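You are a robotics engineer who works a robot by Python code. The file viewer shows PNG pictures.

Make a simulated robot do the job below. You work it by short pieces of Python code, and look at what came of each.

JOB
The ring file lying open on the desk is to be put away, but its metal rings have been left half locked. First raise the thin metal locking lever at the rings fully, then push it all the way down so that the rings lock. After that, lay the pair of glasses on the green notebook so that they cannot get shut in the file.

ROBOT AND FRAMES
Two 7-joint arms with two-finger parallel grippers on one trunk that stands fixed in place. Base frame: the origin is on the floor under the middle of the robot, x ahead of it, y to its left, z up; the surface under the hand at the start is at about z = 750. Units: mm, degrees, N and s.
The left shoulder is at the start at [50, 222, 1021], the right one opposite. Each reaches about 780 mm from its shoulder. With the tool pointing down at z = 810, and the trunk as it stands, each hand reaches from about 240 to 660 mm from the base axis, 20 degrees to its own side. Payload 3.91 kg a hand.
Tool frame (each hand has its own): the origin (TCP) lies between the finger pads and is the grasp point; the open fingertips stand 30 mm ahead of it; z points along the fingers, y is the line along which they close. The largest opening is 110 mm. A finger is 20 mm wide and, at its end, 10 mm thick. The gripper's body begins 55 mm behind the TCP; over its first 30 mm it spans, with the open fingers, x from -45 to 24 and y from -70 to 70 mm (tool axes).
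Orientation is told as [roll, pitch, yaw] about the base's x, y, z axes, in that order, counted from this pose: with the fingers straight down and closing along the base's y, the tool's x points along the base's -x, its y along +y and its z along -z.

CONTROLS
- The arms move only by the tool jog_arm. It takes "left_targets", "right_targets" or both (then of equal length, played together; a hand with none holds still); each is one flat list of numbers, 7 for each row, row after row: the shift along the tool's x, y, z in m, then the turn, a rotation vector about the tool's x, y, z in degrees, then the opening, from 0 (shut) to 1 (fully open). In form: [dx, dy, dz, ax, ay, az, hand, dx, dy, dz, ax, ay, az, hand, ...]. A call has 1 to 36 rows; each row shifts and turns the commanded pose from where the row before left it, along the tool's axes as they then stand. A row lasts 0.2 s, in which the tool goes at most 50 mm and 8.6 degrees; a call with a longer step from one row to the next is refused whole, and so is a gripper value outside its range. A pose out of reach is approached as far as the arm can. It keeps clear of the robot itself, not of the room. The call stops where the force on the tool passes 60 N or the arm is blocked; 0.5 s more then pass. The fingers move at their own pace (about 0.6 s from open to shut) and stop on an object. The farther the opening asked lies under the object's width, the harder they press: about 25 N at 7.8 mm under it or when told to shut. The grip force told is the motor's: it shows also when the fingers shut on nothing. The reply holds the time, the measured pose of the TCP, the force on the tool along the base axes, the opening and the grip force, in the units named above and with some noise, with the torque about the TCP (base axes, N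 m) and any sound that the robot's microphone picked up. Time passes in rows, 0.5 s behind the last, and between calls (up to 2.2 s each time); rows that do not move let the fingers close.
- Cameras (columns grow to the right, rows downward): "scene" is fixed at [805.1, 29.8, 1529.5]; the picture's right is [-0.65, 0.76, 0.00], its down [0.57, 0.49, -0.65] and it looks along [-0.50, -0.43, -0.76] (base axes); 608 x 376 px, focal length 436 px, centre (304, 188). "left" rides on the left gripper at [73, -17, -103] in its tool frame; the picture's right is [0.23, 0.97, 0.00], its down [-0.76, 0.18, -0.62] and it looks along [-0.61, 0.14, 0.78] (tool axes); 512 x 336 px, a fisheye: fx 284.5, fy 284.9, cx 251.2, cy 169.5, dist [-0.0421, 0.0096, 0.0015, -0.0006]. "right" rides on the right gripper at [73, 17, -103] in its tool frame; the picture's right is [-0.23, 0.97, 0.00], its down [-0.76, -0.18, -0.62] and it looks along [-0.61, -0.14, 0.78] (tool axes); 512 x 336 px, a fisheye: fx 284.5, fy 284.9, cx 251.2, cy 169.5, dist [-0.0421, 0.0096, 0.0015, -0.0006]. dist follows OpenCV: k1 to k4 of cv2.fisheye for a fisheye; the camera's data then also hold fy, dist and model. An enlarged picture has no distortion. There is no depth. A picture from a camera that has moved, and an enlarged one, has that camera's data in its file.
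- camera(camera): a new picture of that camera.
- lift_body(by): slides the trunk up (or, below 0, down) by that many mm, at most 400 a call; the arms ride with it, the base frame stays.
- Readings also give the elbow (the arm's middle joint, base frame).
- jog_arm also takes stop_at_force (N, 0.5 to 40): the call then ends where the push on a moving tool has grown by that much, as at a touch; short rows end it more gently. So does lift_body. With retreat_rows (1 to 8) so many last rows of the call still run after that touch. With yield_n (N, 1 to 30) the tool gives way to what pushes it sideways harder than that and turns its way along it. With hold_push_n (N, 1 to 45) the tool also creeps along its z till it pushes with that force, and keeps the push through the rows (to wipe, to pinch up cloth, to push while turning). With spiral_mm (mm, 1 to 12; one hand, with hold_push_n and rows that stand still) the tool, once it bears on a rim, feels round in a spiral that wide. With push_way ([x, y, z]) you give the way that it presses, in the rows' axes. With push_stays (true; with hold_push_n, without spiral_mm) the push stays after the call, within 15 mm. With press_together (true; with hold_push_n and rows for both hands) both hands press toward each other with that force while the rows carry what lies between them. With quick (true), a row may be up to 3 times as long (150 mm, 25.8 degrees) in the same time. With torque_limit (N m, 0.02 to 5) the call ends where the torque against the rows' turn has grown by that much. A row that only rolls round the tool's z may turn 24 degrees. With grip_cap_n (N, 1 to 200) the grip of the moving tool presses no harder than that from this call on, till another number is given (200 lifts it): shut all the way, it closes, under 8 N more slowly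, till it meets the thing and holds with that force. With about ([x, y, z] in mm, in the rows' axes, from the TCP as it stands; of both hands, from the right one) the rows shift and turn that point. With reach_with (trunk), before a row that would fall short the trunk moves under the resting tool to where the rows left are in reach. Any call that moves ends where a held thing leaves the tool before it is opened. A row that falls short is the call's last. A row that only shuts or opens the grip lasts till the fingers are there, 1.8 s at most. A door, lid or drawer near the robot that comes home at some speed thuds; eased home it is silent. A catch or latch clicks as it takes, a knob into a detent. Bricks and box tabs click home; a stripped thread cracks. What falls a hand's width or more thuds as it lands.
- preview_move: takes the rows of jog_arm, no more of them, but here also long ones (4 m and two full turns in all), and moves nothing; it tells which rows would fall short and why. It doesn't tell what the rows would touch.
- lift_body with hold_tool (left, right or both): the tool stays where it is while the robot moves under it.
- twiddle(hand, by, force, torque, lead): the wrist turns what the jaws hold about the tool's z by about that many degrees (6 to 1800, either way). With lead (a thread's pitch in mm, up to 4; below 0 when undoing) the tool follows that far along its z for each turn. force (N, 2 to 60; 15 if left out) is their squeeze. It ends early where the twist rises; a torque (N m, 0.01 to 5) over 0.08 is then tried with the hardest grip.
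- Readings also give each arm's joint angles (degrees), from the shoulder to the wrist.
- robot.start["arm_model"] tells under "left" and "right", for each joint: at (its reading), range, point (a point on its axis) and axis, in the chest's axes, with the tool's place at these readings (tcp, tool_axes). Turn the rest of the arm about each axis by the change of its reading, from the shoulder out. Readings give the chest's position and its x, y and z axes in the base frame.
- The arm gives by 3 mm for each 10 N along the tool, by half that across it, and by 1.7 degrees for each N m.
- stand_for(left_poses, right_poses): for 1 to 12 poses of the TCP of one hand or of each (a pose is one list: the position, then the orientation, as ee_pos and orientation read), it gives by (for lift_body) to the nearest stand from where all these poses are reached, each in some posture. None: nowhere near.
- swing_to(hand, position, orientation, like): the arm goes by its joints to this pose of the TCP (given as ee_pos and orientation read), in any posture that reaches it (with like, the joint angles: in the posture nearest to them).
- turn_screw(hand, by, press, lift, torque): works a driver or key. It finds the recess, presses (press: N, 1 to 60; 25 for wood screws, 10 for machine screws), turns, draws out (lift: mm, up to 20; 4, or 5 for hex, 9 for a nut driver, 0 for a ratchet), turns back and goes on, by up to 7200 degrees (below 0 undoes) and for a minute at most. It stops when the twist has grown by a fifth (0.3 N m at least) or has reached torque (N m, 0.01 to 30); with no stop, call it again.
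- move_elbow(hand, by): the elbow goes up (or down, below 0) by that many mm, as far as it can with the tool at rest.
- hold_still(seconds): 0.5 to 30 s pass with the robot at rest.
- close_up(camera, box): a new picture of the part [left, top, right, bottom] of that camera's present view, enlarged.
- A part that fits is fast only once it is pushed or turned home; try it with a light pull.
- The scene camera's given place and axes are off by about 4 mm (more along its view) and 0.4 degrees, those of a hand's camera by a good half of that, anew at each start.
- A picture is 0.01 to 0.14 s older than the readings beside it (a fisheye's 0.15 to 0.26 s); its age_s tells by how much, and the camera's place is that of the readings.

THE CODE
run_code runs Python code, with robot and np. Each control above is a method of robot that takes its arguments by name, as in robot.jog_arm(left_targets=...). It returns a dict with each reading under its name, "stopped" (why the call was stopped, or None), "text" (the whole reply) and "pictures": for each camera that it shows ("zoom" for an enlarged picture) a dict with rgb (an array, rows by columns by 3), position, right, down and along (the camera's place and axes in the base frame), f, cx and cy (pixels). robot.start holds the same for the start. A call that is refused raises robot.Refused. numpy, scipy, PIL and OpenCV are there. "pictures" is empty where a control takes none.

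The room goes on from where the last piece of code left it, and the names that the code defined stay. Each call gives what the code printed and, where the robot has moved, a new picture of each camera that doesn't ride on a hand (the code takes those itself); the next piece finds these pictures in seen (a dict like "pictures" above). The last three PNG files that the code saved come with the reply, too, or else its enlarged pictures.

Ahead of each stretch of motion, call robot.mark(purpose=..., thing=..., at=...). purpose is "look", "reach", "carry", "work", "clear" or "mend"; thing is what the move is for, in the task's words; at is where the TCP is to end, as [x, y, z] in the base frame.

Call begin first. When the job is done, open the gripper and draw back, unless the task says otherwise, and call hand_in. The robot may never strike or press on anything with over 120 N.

Request:
begin()

```text
The code runs in /workdir/runs/start0.
time: 0.0
left_ee_pos: [402.9, -24.0, 1068.1]
left_orientation: [0.0, 0.0, 0.1]
left_force: [0.3, -0.3, -0.4]
left_ft_torque: [0.01, -0.01, -0.03]
left_finger_gap: 109.9
left_grip_force: 0.1
left_joint angles: [117.9, 6.1, -81.2, 74.4, -65.4, 107.6, -105.6]
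left_elbow: [311.5, 233.8, 1163.4]
right_ee_pos: [273.5, -396.4, 1002.3]
right_orientation: [-0.1, -0.1, 0.1]
right_force: [0.6, -0.2, 0.7]
right_ft_torque: [0.0, -0.02, -0.02]
right_finger_gap: 110.0
right_grip_force: 0.1
right_joint angles: [25.3, 127.1, -11.7, 119.2, 127.5, -88.3, 16.4]
right_elbow: [-7.6, -462.2, 1191.8]
trunk travel left (down, up): [-263.0, 220.0]
chest position: [0.3, 0.2, 1021.1]
chest axes: [[1.0, 0.0, 0.0], [0.0, 1.0, 0.0], [0.0, 0.0, 1.0]]
at 0 s; pictures: scene
```

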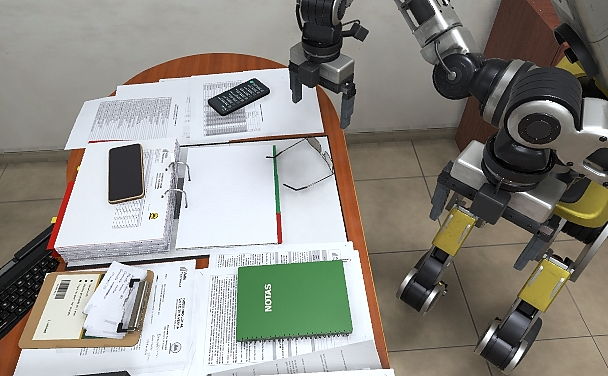

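```python
from PIL import Image
import cv2, json
print(robot.start.keys())
print({k:v for k,v in robot.start['pictures']['scene'].items() if k!='rgb'})
def save(p,name,scale=1):
    im=Image.fromarray(np.asarray(p['rgb']).astype(np.uint8))
    if scale!=1: im=im.resize((int(im.width*scale),int(im.height*scale)),Image.LANCZOS)
    im.save(name)
z1=robot.close_up(camera='scene',box=[130,130,230,260])['pictures']['zoom']
print({k:v for k,v in z1.items() if k!='rgb'}, z1['rgb'].shape)
save(z1,'z1.png')
L0=robot.camera(camera='left')['pictures']['left']
R0=robot.camera(camera='right')['pictures']['right']
save(L0,'l0.png',2);save(R0,'r0.png',2)
print({k:v for k,v in L0.items() if k!='rgb'})
print(robot.start['arm_model'])
```

```text
dict_keys(['stopped', 'text', 'time', 'left_ee_pos', 'left_orientation', 'left_force', 'left_ft_torque', 'left_finger_gap', 'left_grip_force', 'left_joint angles', 'left_elbow', 'right_ee_pos', 'right_orientation', 'right_force', 'right_ft_torque', 'right_finger_gap', 'right_grip_force', 'right_joint angles', 'right_elbow', 'trunk travel left (down, up)', 'chest position', 'chest axes', 'pictures', 'arm_model'])
{'position': array([ 805.1,   29.8, 1529.5]), 'right': array([-0.6516,  0.7586,  0.    ]), 'down': array([ 0.5745,  0.4935, -0.653 ]), 'along': array([-0.4954, -0.4255, -0.7573]), 'f': 436.5, 'cx': 304.0, 'cy': 188.0, 'age_s': 0.098}
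{'position': array([ 805.1,   29.8, 1529.5]), 'right': array([-0.6516,  0.7586,  0.    ]), 'down': array([ 0.5745,  0.4935, -0.653 ]), 'along': array([-0.4954, -0.4255, -0.7573]), 'f': 1262.4, 'cx': 662.6, 'cy': 167.8, 'age_s': 0.098} (376, 608, 3)
{'position': array([ 331.1,  -40.6, 1171.4]), 'right': array([-2.291e-01,  9.734e-01, -4.000e-04]), 'down': array([0.7609, 0.1794, 0.6235]), 'along': array([ 0.6071,  0.1425, -0.7818]), 'f': 284.5, 'cx': 251.2, 'cy': 169.5, 'fy': 284.9, 'dist': array([-0.0421,  0.0096,  0.0015, -0.0006]), 'model': 'fisheye', 'age_s': 0.199}
{'left': {'at': [117.86, 6.13, -81.16, 74.36, -65.37, 107.61, -105.57], 'range': [[-66.0, 170.0], [-23.0, 147.0], [-147.0, 147.0], [2.0, 144.0], [-164.0, 164.0], [-115.0, 115.0], [-172.0, 172.0]], 'point': [[50.0, 157.8, 0.0], [50.0, 222.2, 0.0], [128.5, 231.8, 41.5], [312.0, 234.4, 142.0], [352.6, 157.2, 177.9], [403.1, -22.5, 237.3], [403.1, -22.5, 182.3]], 'axis': [[0.0, -1.0, 0.0], [-0.4673, 0.0, 0.8841], [-0.879, -0.1068, -0.4646], [0.4763, -0.1527, -0.8659], [-0.2577, 0.9173, -0.3035], [0.9627, 0.2706, 0.0005], [-0.0008, 0.0008, 1.0]], 'slides': [False, False, False, False, False, False, False], 'tcp': [403.2, -22.6, 47.3], 'tool_axes': [[-1.0, -0.0022, -0.0008], [-0.0022, 1.0, -0.0008], [0.0008, -0.0008, -1.0]]}, 'right': {'at': [25.27, 127.11, -11.73, 119.17, 127.52, -88.33, 16.36], 'range': [[-66.0, 170.0], [-23.0, 147.0], [-147.0, 147.0], [2.0, 144.0], [-164.0, 164.0], [-115.0, 115.0], [-172.0, 172.0]], 'point': [[50.0, -157.8, 0.0], [50.0, -222.2, 0.0], [27.0, -293.4, 48.7], [-7.6, -462.0, 167.8], [85.6, -451.2, 177.3], [273.5, -396.0, 171.6], [273.5, -396.0, 116.6]], 'axis': [[0.0, -1.0, 0.0], [-0.9043, 0.0, -0.4269], [-0.2575, -0.7975, 0.5456], [-0.1495, 0.5908, 0.7929], [0.9591, 0.2816, -0.029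], [0.2818, -0.9595, -0.0001], [0.0001, 0.0001, -1.0]], 'slides': [False, False, False, False, False, False, False], 'tcp': [273.5, -396.0, -18.4], 'tool_axes': [[-1.0, -0.0001, -0.0001], [-0.0001, 1.0, 0.0001], [0.0001, 0.0001, -1.0]]}}
at 0 s; pictures: z1.png, l0.png, r0.png
```

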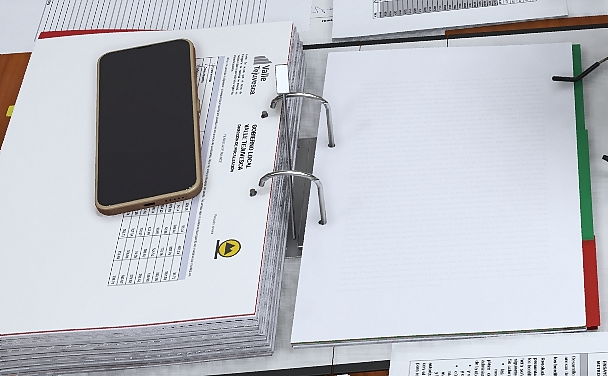

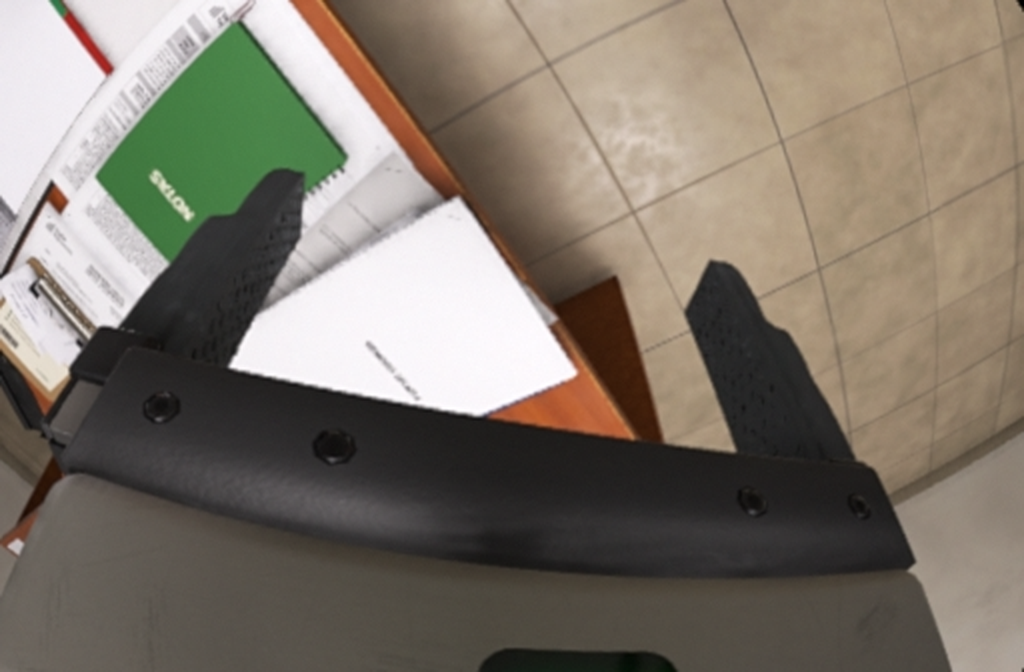

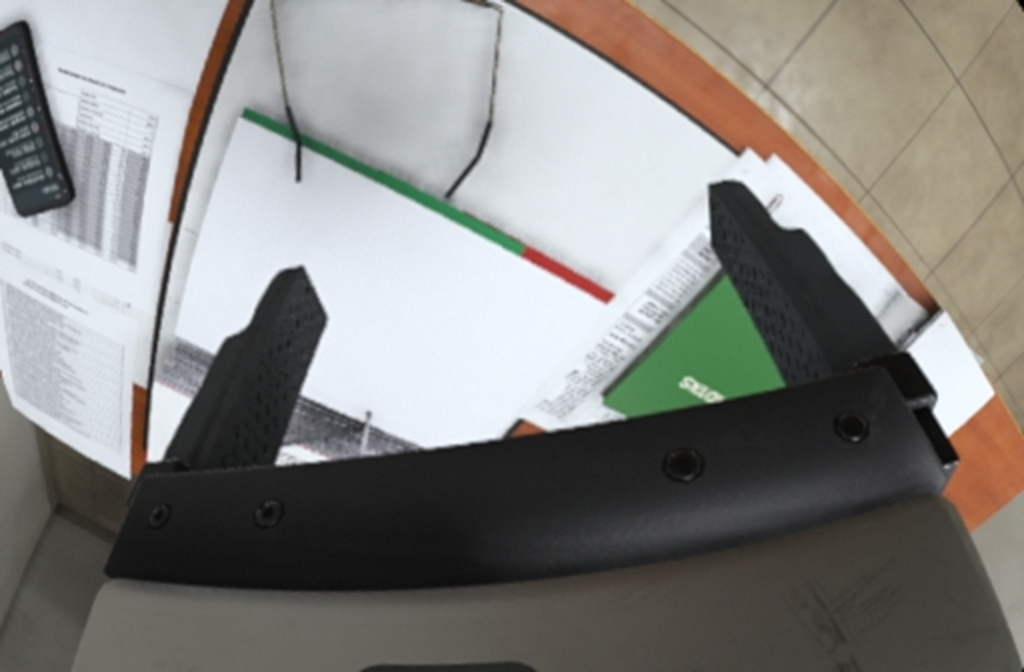

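```python
S0=robot.start['pictures']['scene']
z2=robot.close_up(camera='scene',box=[125,145,226,208])['pictures']['zoom']
z3=robot.close_up(camera='scene',box=[125,175,226,238])['pictures']['zoom']
z4=robot.close_up(camera='scene',box=[250,132,351,195])['pictures']['zoom']
for z in (z2,z3,z4): print({k:v for k,v in z.items() if k!='rgb'})
save(z2,'z2.png',2);save(z3,'z3.png',2);save(z4,'z4.png',2)
```

```text
{'position': array([ 805.1,   29.8, 1529.5]), 'right': array([-0.6516,  0.7586,  0.    ]), 'down': array([ 0.5745,  0.4935, -0.653 ]), 'along': array([-0.4954, -0.4255, -0.7573]), 'f': 2604.9, 'cx': 1070.9, 'cy': 256.6, 'age_s': 0.098}
{'position': array([ 805.1,   29.8, 1529.5]), 'right': array([-0.6516,  0.7586,  0.    ]), 'down': array([ 0.5745,  0.4935, -0.653 ]), 'along': array([-0.4954, -0.4255, -0.7573]), 'f': 2604.9, 'cx': 1070.9, 'cy': 77.6, 'age_s': 0.098}
{'position': array([ 805.1,   29.8, 1529.5]), 'right': array([-0.6516,  0.7586,  0.    ]), 'down': array([ 0.5745,  0.4935, -0.653 ]), 'along': array([-0.4954, -0.4255, -0.7573]), 'f': 2604.9, 'cx': 324.9, 'cy': 334.2, 'age_s': 0.098}
at 0 s; pictures: z2.png, z3.png, z4.png
```

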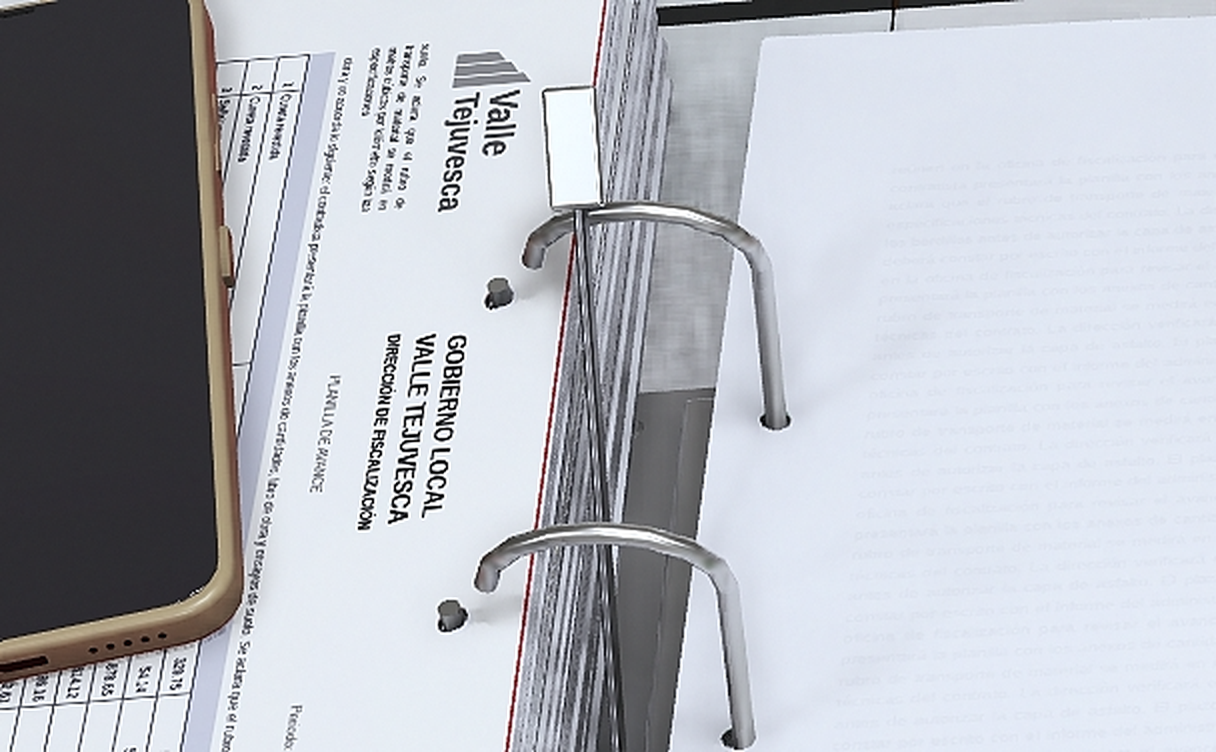

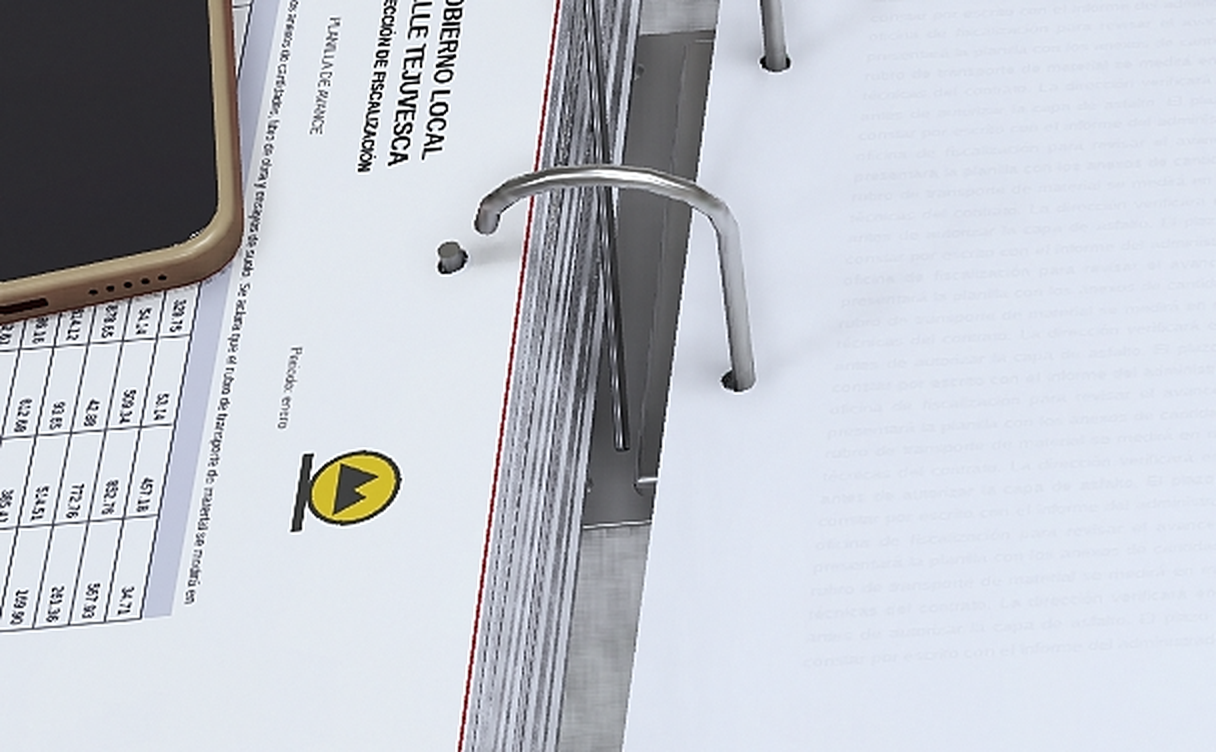

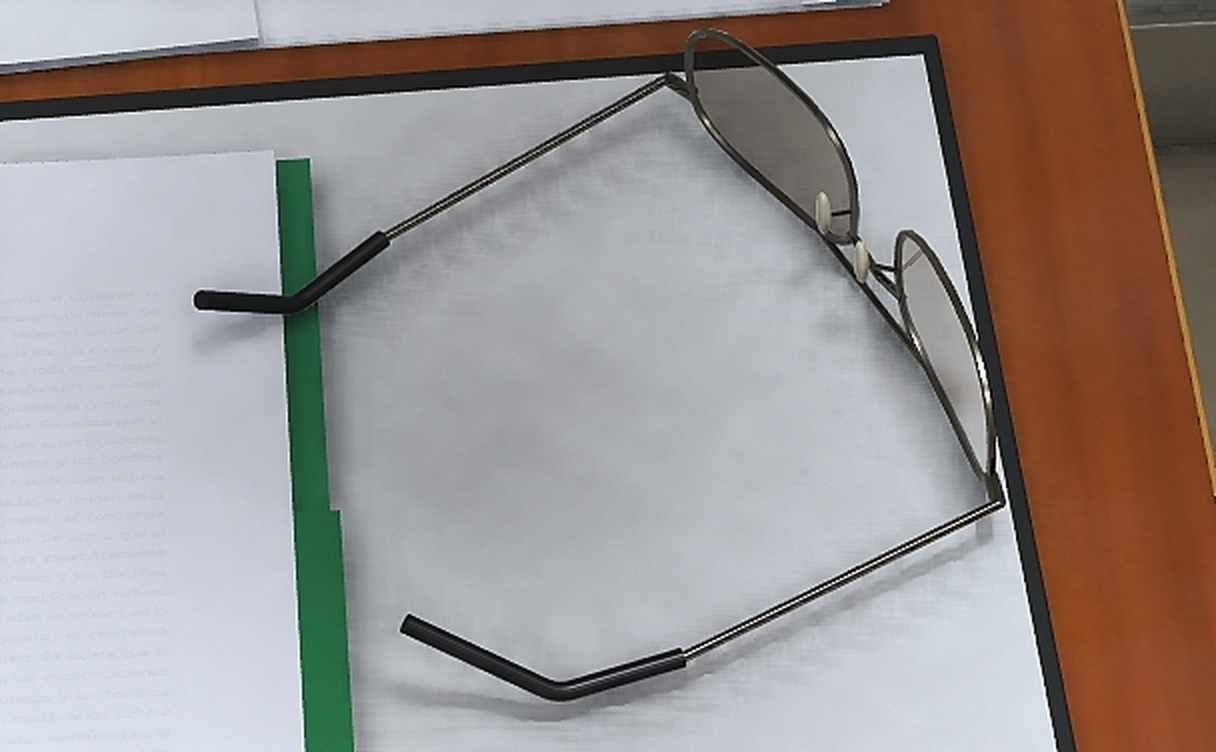

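```python
np.set_printoptions(precision=1,suppress=True)
def ray(p,u,v):
    if p.get('model')=='fisheye':
        K=np.array([[p['f'],0,p['cx']],[0,p['fy'],p['cy']],[0,0,1.]])
        x,y=cv2.fisheye.undistortPoints(np.array([[[u,v]]],float),K,np.array(p['dist'],float))[0,0]
    else:
        x=(u-p['cx'])/p['f']; y=(v-p['cy'])/p.get('fy',p['f'])
    d=np.array(p['along'])+x*np.array(p['right'])+y*np.array(p['down'])
    return np.array(p['position'],float),d/np.linalg.norm(d)
def onz(p,u,v,z):
    o,d=ray(p,u,v); return o+d*(z-o[2])/d[2]
def proj(p,P):
    q=np.array(P,float)-p['position']; c=np.array([q@p['right'],q@p['down'],q@p['along']])
    if p.get('model')=='fisheye':
        K=np.array([[p['f'],0,p['cx']],[0,p['fy'],p['cy']],[0,0,1.]])
        return cv2.fisheye.distortPoints(np.array([[c[:2]/c[2]]]),K,np.array(p['dist'],float))[0,0]
    return np.array([p['cx']+p['f']*c[0]/c[2],p['cy']+p.get('fy',p['f'])*c[1]/c[2]])
def tri(*rays):
    A=np.zeros((3,3));b=np.zeros(3)
    for o,d in rays:
        M=np.eye(3)-np.outer(d,d);A+=M;b+=M@o
    P=np.linalg.solve(A,b)
    return P,[round(float(np.linalg.norm(np.cross(P-o,d))),1) for o,d in rays]
for n,p,u,v in [('hole far',z2,775,422),('hole near',z3,738,381),('pivot',z3,622,448),('plate near L',z3,583,527),('plate near R',z3,650,523),('plate far L',z3,640,35),('plate far R',z3,714,30)]:
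    print(n,[onz(p,u/2,v/2,z) for z in (752,758,765)])
for n,p,u,v in [('post far',z2,499,285),('post near',z2,449,607)]:
    print(n,[onz(p,u/2,v/2,z) for z in (780,790,800,810)])
for n,p,u,v in [('paddle tip',z2,568,88),('paddle base',z2,578,208),('ring far top',z2,640,210),('ring near top',z2,600,532)]:
    print(n,[onz(p,u/2,v/2,z) for z in (800,820,840,860)])
# green tab corner
print(tri(ray(z4,310/2,159/2),ray(R0,246/2,108/2)))
print(tri(ray(z4,196/2,299/2),ray(R0,298/2,181/2)))
print(tri(ray(z4,404/2,622/2),ray(R0,448/2,196/2)))
print(tri(ray(z3,738/2,381/2),ray(R0,368/2,413/2)))
r1=robot.close_up(camera='right',box=[110,170,240,250])['pictures']['zoom']
r2=robot.close_up(camera='right',box=[100,0,280,110])['pictures']['zoom']
save(r1,'r1.png',2);save(r2,'r2.png',2)
save(S0,'s0.png',2)
```

```text
hole far [array([ 456.4, -630.2,  752. ]), array([ 459.1, -625.1,  758. ]), array([ 462.2, -619.2,  765. ])]
hole near [array([ 513.2, -572.4,  752. ]), array([ 515.5, -567.8,  758. ]), array([ 518.1, -562.4,  765. ])]
pivot [array([ 537.7, -576.4,  752. ]), array([ 539.8, -571.7,  758. ]), array([ 542.2, -566.3,  765. ])]
plate near L [array([ 554.2, -567.2,  752. ]), array([ 556.1, -562.6,  758. ]), array([ 558.4, -557.2,  765. ])]
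plate near R [array([ 545.5, -558.5,  752. ]), array([ 547.5, -553.9,  758. ]), array([ 549.8, -548.6,  765. ])]
plate far L [array([ 469. , -656.9,  752. ]), array([ 471.6, -651.6,  758. ]), array([ 474.7, -645.4,  765. ])]
plate far R [array([ 458.5, -646.7,  752. ]), array([ 461.1, -641.5,  758. ]), array([ 464.3, -635.4,  765. ])]
post far [array([ 481. , -676.1,  780. ]), array([ 485.3, -666.7,  790. ]), array([ 489.7, -657.3,  800. ]), array([ 494. , -647.9,  810. ])]
post near [array([ 538.7, -616.4,  780. ]), array([ 542.3, -607.8,  790. ]), array([ 545.8, -599.2,  800. ]), array([ 549.4, -590.6,  810. ])]
paddle tip [array([ 447.1, -690.3,  800. ]), array([ 457. , -670.6,  820. ]), array([ 466.8, -650.8,  840. ]), array([ 476.6, -631.1,  860. ])]
paddle base [array([ 466.8, -662.2,  800. ]), array([ 476.1, -643.3,  820. ]), array([ 485.3, -624.3,  840. ]), array([ 494.6, -605.3,  860. ])]
ring far top [array([ 459.3, -652.6,  800. ]), array([ 468.7, -633.9,  820. ]), array([ 478.2, -615.2,  840. ]), array([ 487.7, -596.5,  860. ])]
ring near top [array([ 516.5, -592.7,  800. ]), array([ 524.4, -575.6,  820. ]), array([ 532.4, -558.6,  840. ]), array([ 540.3, -541.5,  860. ])]
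(array([ 240.3, -555.2,  760.8]), [4.1, 4.1])
(array([ 297.2, -532.2,  776.7]), [3.7, 3.7])
(array([ 334.5, -441.2,  775.8]), [3.6, 3.6])
(array([ 517.1, -569.2,  763.4]), [4.5, 4.5])
at 0 s; pictures: r1.png, r2.png, s0.png
```

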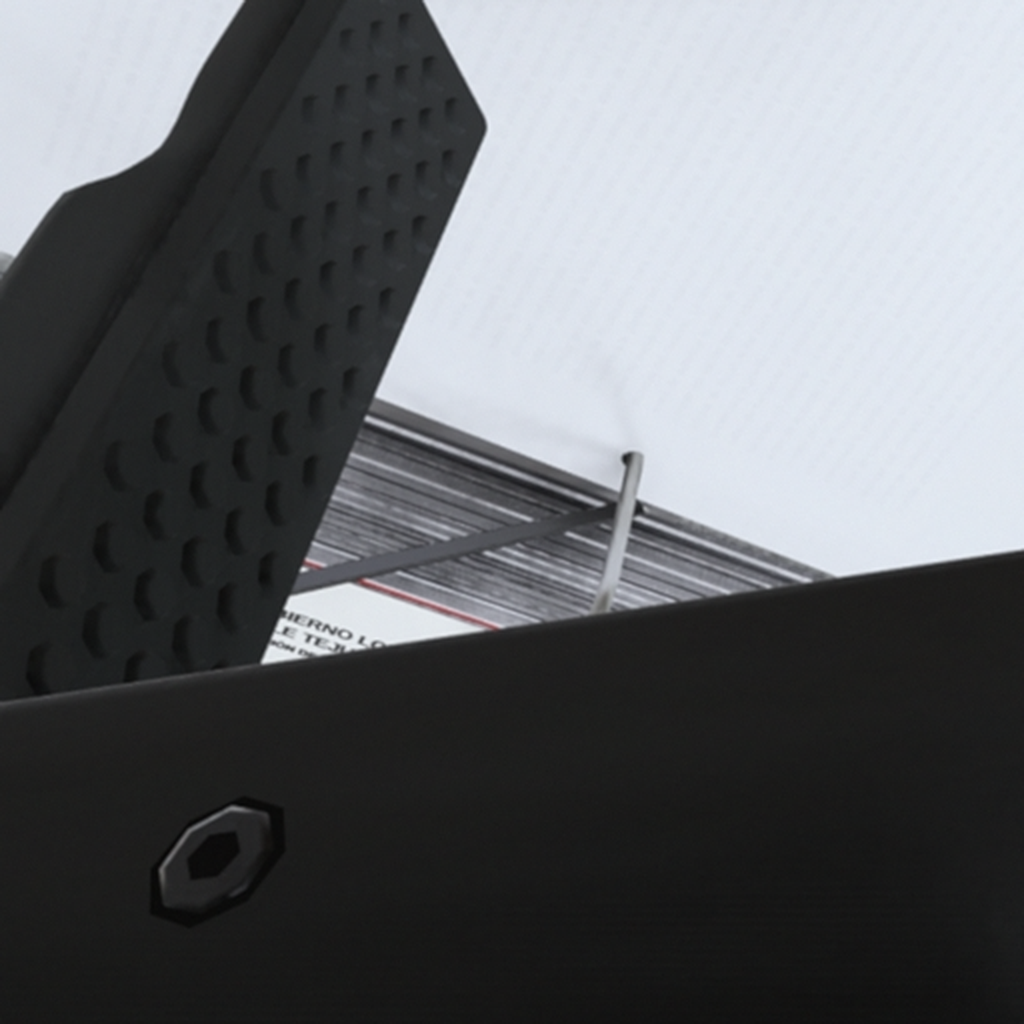

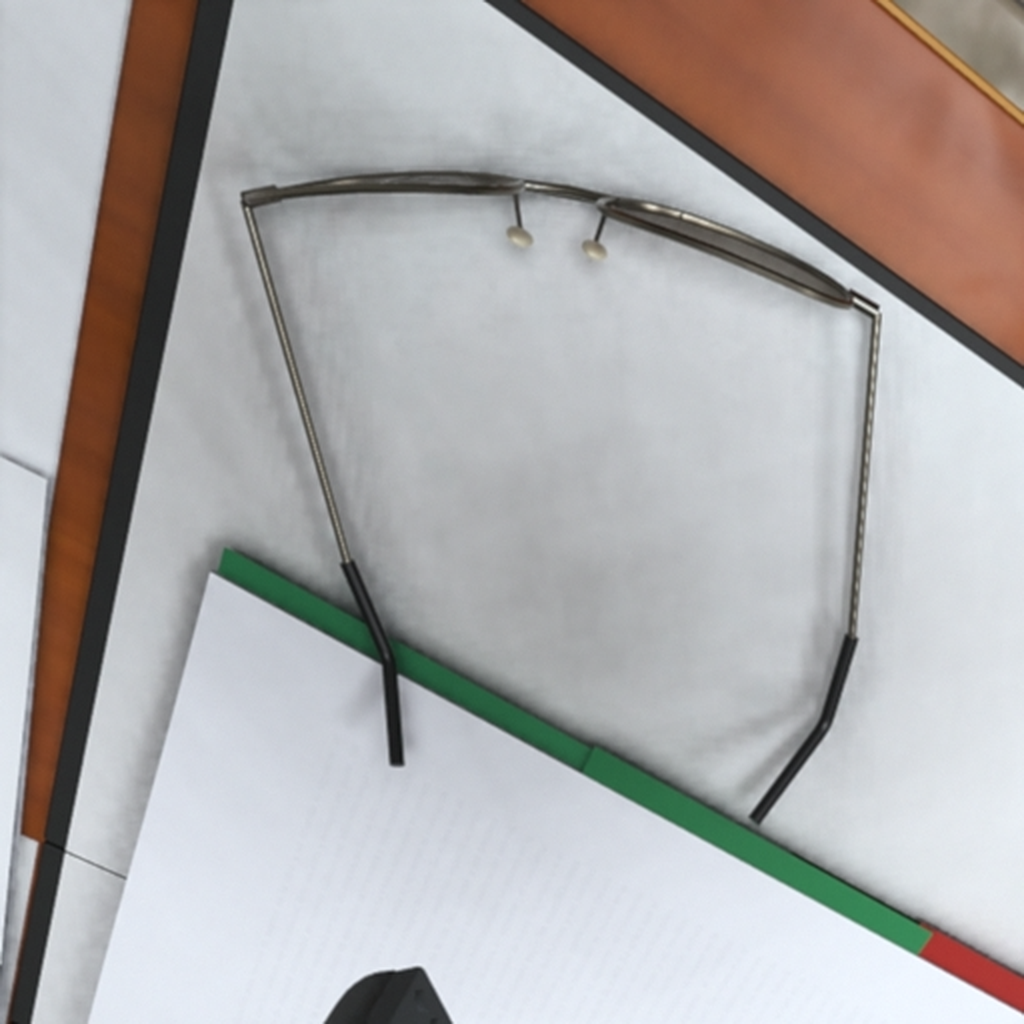

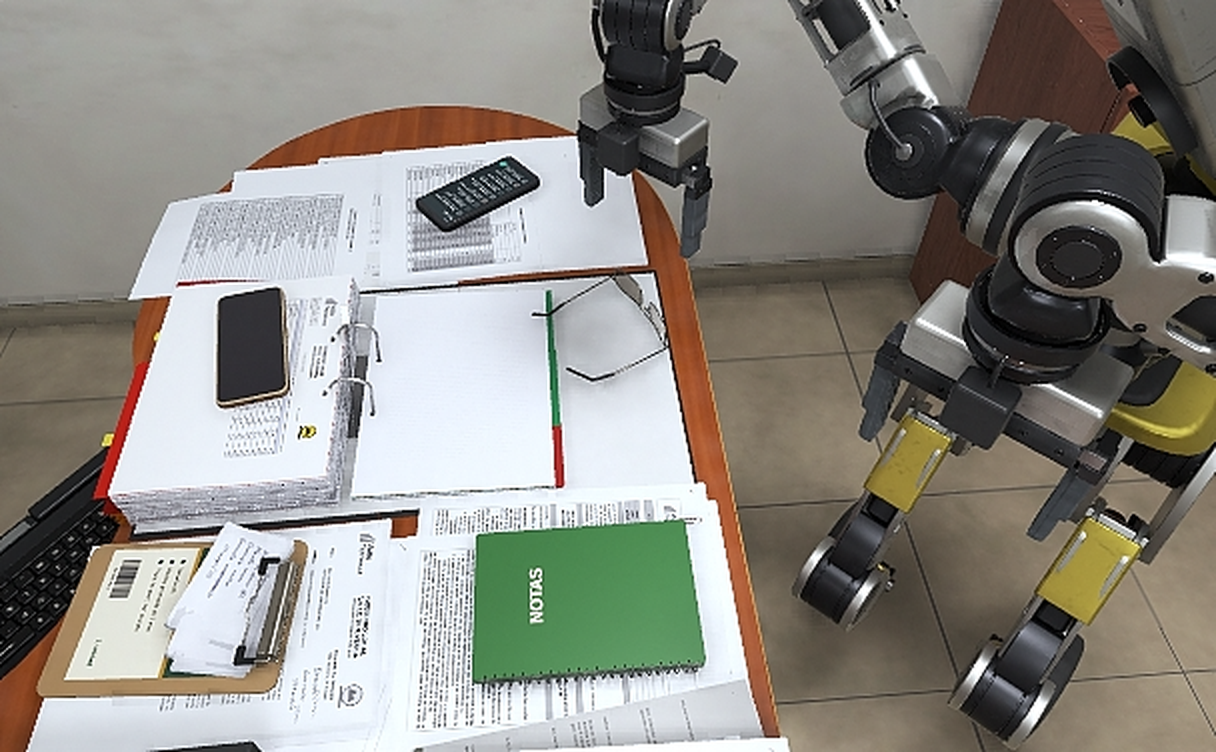

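```python
z5=robot.close_up(camera='scene',box=[160,149,192,171])['pictures']['zoom']
print({k:v for k,v in z5.items() if k!='rgb'})
save(z5,'z5.png',2)
z6=robot.close_up(camera='scene',box=[160,200,192,222])['pictures']['zoom']
save(z6,'z6.png',2)
l1=robot.close_up(camera='left',box=[0,60,60,150])['pictures']['zoom']
save(l1,'l1.png',2)
```

```text
{'position': array([ 805.1,   29.8, 1529.5]), 'right': array([-0.7,  0.8,  0. ]), 'down': array([ 0.6,  0.5, -0.7]), 'along': array([-0.5, -0.4, -0.8]), 'f': 6983.3, 'cx': 2352.0, 'cy': 636.0, 'age_s': 0.098}
at 0 s; pictures: z5.png, z6.png, l1.png
```

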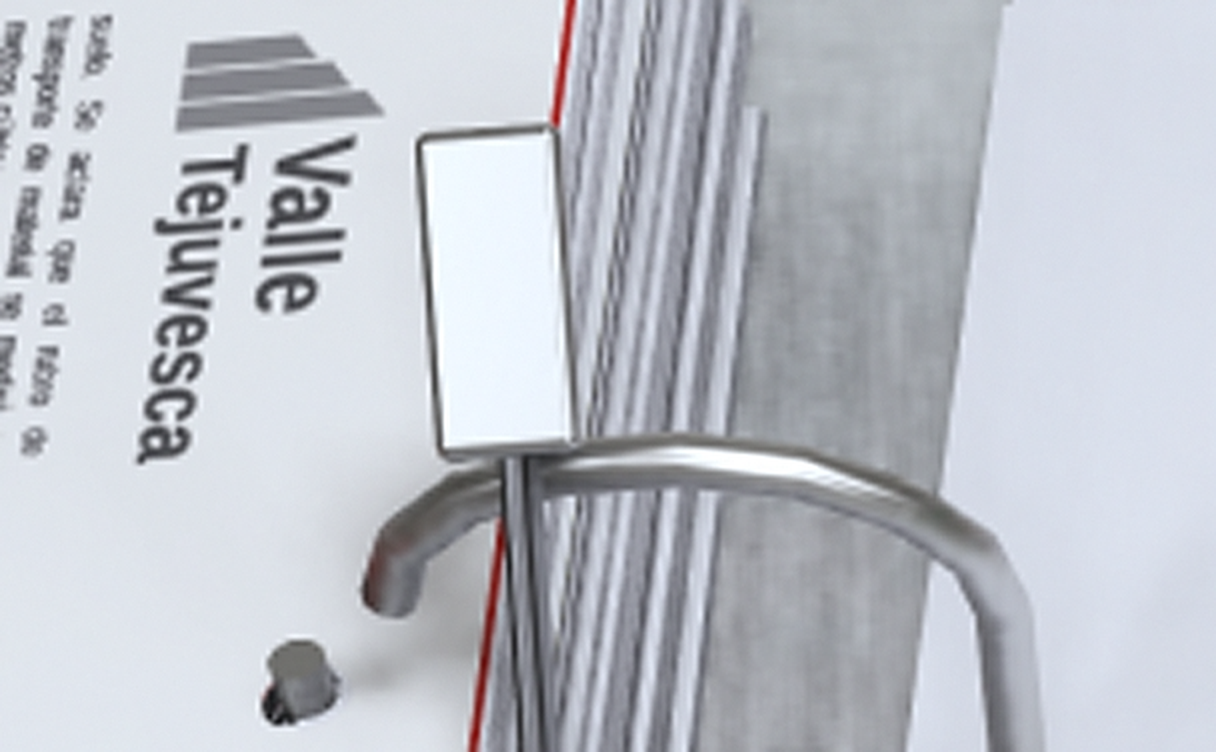

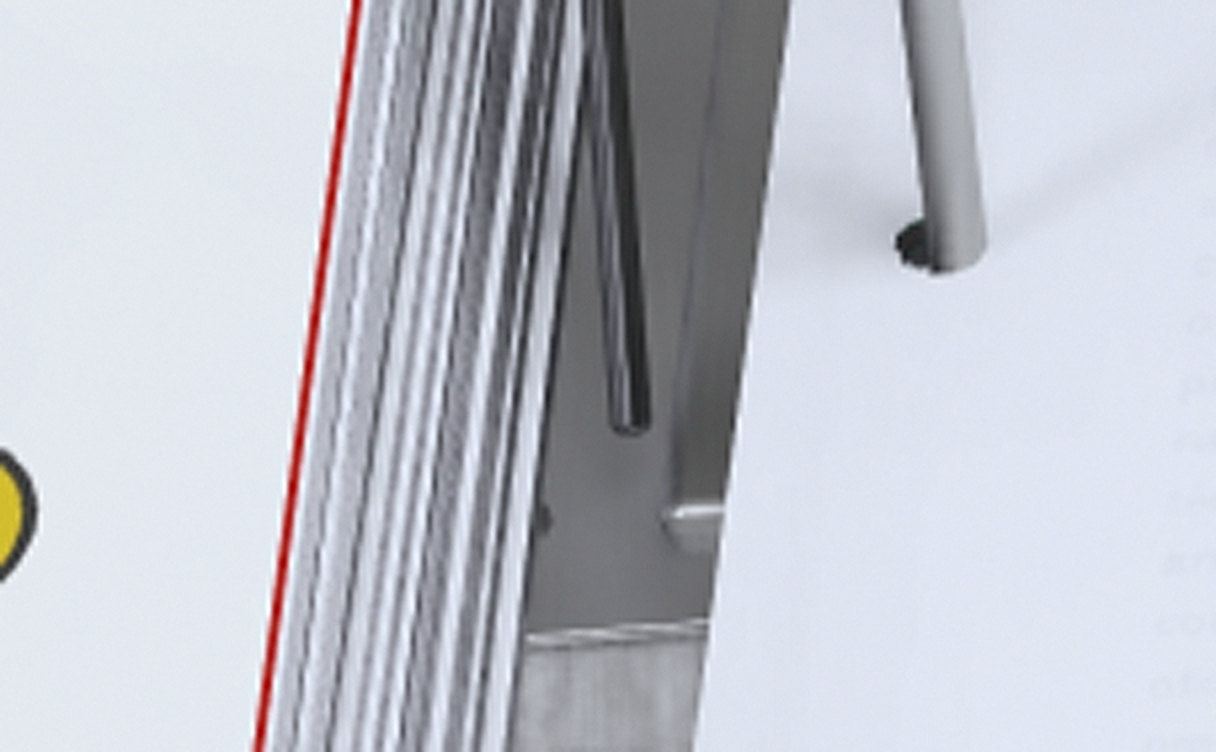

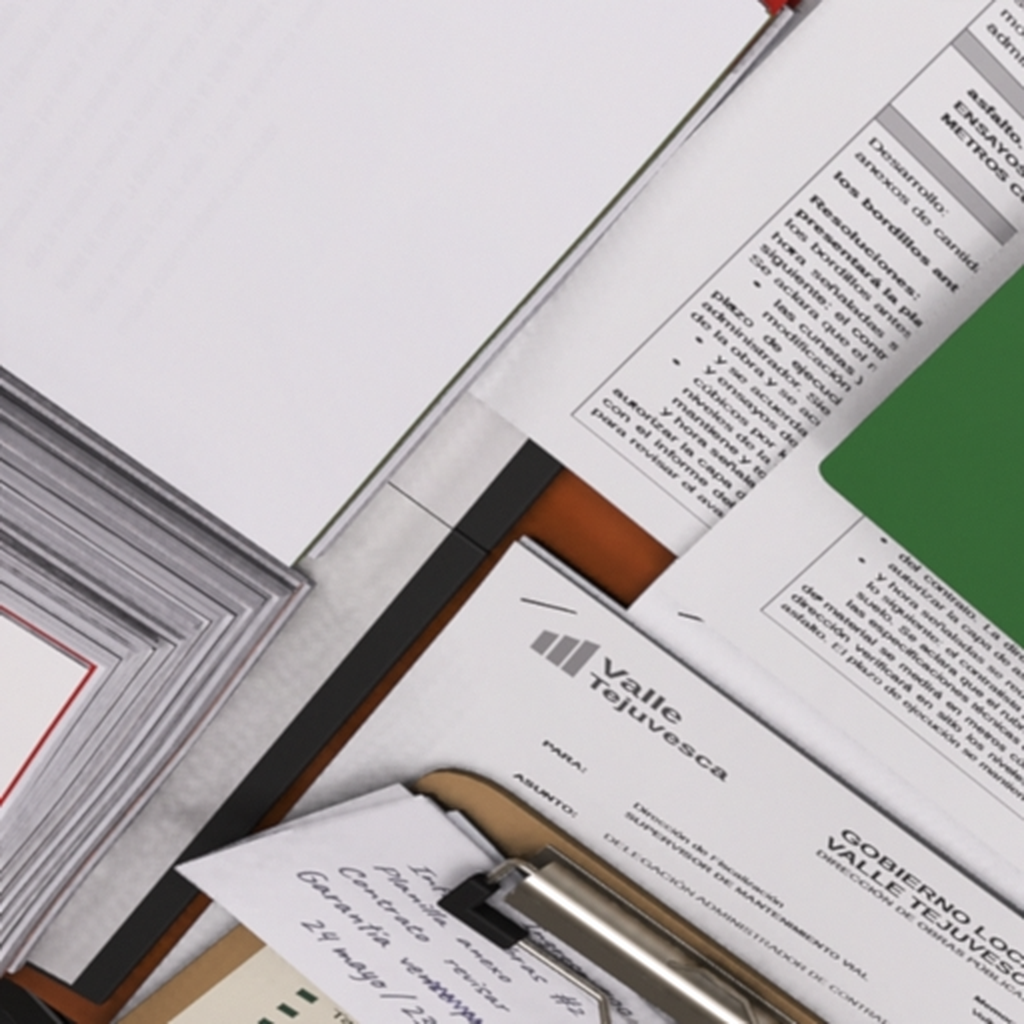

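```python
from scipy.spatial.transform import Rotation as Rot, Slerp
RB=np.diag([-1.,1,-1])
def Rof(o): return Rot.from_euler('xyz',o,degrees=True).as_matrix()@RB
def ori(R): return Rot.from_matrix(R@RB.T).as_euler('xyz',degrees=True)
last=robot.start
def cur(): return np.array(last['right_ee_pos'],float),Rof(last['right_orientation'])
def rows_from(poses,start=None):
    p,R=start if start is not None else cur(); out=[]
    for q,Q,g in poses:
        d=R.T@(np.array(q)-p)/1000; a=Rot.from_matrix(R.T@Q).as_rotvec(degrees=True)
        out+= [*map(float,d),*map(float,a),float(g)]; p,R=np.array(q,float),Q
    return out
def line(p0,R0_,p1,R1,g0,g1,n,ease=True):
    sl=Slerp([0,1],Rot.from_matrix([R0_,R1])); o=[]
    for i in range(1,n+1):
        t=i/n; s=(0.5*t+0.5*(3*t*t-2*t**3)) if ease else t
        o.append((np.array(p0)+(np.array(p1)-p0)*s,sl(s).as_matrix(),g0+(g1-g0)*s))
    return o
def show(r):
    print({k:r[k] for k in r if k.startswith('right') or k in('stopped','time','chest position')})
    for l in r['text'].split('\n'):
        if not l.startswith(('left','right','time','chest','trunk')): print('  >',l)
def go(poses,start=None,**kw):
    global last
    last=robot.jog_arm(right_targets=rows_from(poses,start),**kw); show(last); return last
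O=np.array([515.5,-567.8,0]);U=np.array([-.701,-.713,0]);W=np.array([.713,-.701,0]);Z=np.array([0,0,1.])
def F(u,w,z): return O+u*U+w*W+z*Z
def toF(P): return np.array([(P-O)@U,(P-O)@W,P[2]])
for t in (6,8,10,14):
    Rt=Rof([0,-t,-44.5]); 
    print(t,Rt[:,2].round(2).tolist())
    ps=[(F(u,w,z)-30*Rt[:,2],Rt,0.3) for u,w,z in [(85,15,885),(85,20,840),(35,20,875),(100,16,825),(120,15,760)]]
    print(robot.preview_move(right_targets=rows_from(ps))['text'])
```

```text
6 [0.07, -0.07, -0.99]
every row is in reach
8 [0.1, -0.1, -0.99]
every row is in reach
10 [0.12, -0.12, -0.98]
every row is in reach
14 [0.17, -0.17, -0.97]
every row is in reach
at 0 s; pictures: scene
```

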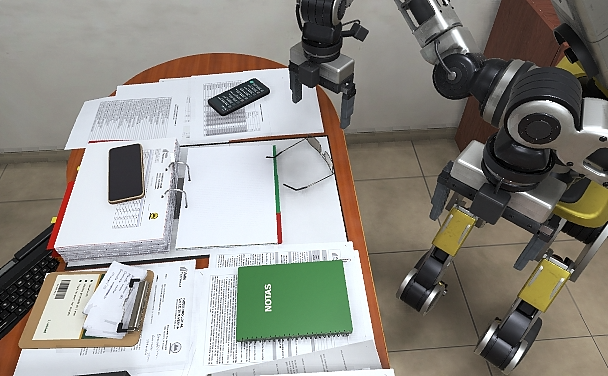

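```python
RT=Rof([0,-7,-44.5])
p1=F(80,-25,935)
robot.mark(purpose='reach',thing='locking lever',at=p1.tolist())
p,R=cur()
go(line(p,R,p1,RT,1,0.5,10))
A0=robot.camera(camera='right')['pictures']['right']
save(A0,'a0.png',2)
for q in (F(-15,20,759),F(82,20,851),F(120,20,760)): print(proj(A0,q))
a1=robot.close_up(camera='right',box=[190,30,380,220])['pictures']['zoom']
save(a1,'a1.png',2)
```

```text
{'stopped': None, 'time': 2.5, 'right_ee_pos': [441.2, -606.2, 934.1], 'right_orientation': [-0.1, -6.7, -44.4], 'right_force': [0.0, -0.7, -0.1], 'right_ft_torque': [0.03, -0.01, 0.0], 'right_finger_gap': 55.0, 'right_grip_force': 0.0, 'right_joint angles': [-36.0, 124.5, 9.3, 56.1, 127.9, -76.0, 22.2], 'right_elbow': [168.8, -465.8, 1146.3], "right joints allow a turn about the tool's z of": [160.0, -200.0], 'chest position': [0.2, 0.3, 1021.3]}
[345.3  60.9]
[259.2 129. ]
[219.6  84.6]
at 3 s; pictures: scene, a0.png, a1.png
```

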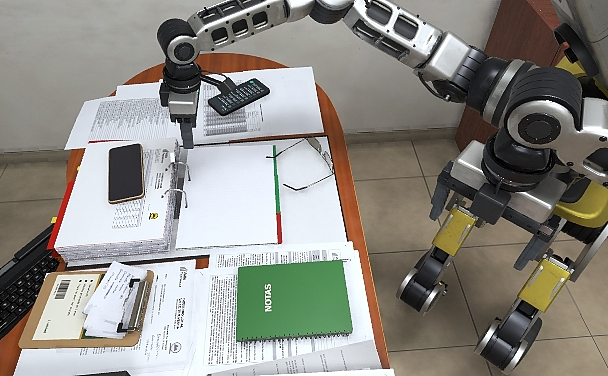

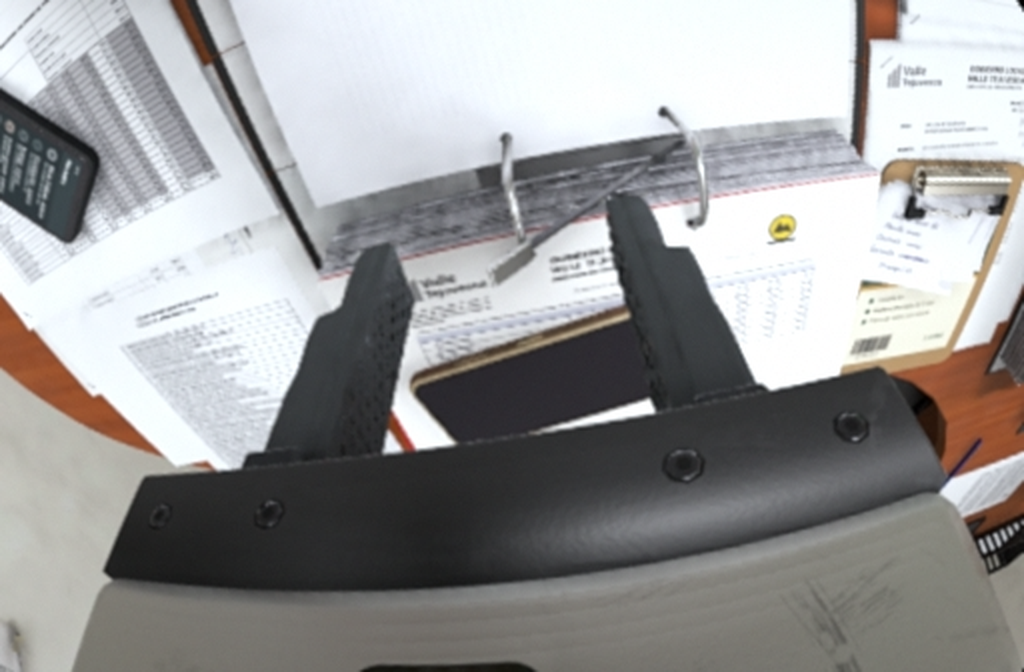

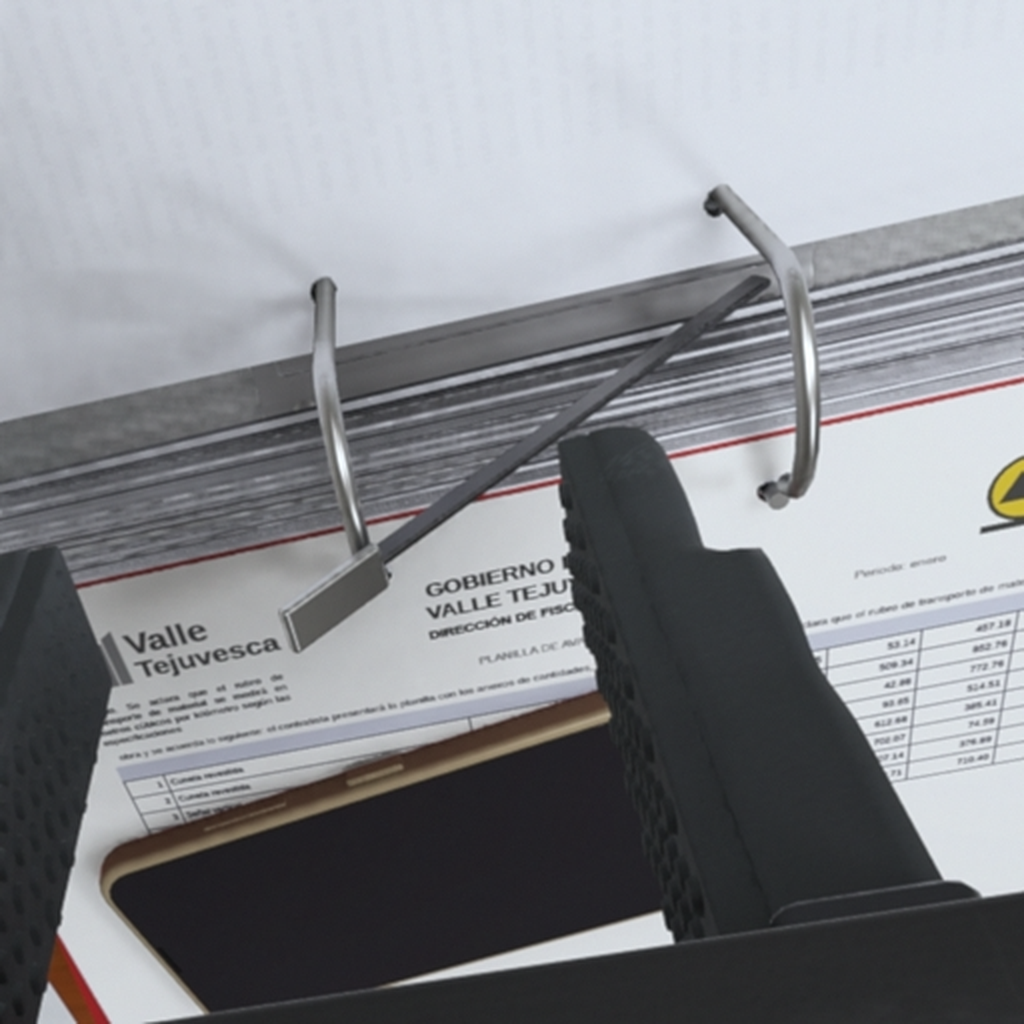

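```python
poseA=cur(); pose0=(np.array(robot.start['right_ee_pos']),Rof(robot.start['right_orientation']))
a2=robot.close_up(camera='right',box=[180,60,280,160])['pictures']['zoom']
a3=robot.close_up(camera='right',box=[295,35,405,135])['pictures']['zoom']
sA=robot.close_up(camera='scene',box=[135,105,236,168])['pictures']['zoom']
save(a2,'a2.png',2);save(a3,'a3.png',2);save(sA,'sA.png',2)
```

```text
at 3 s; pictures: a2.png, a3.png, sA.png
```

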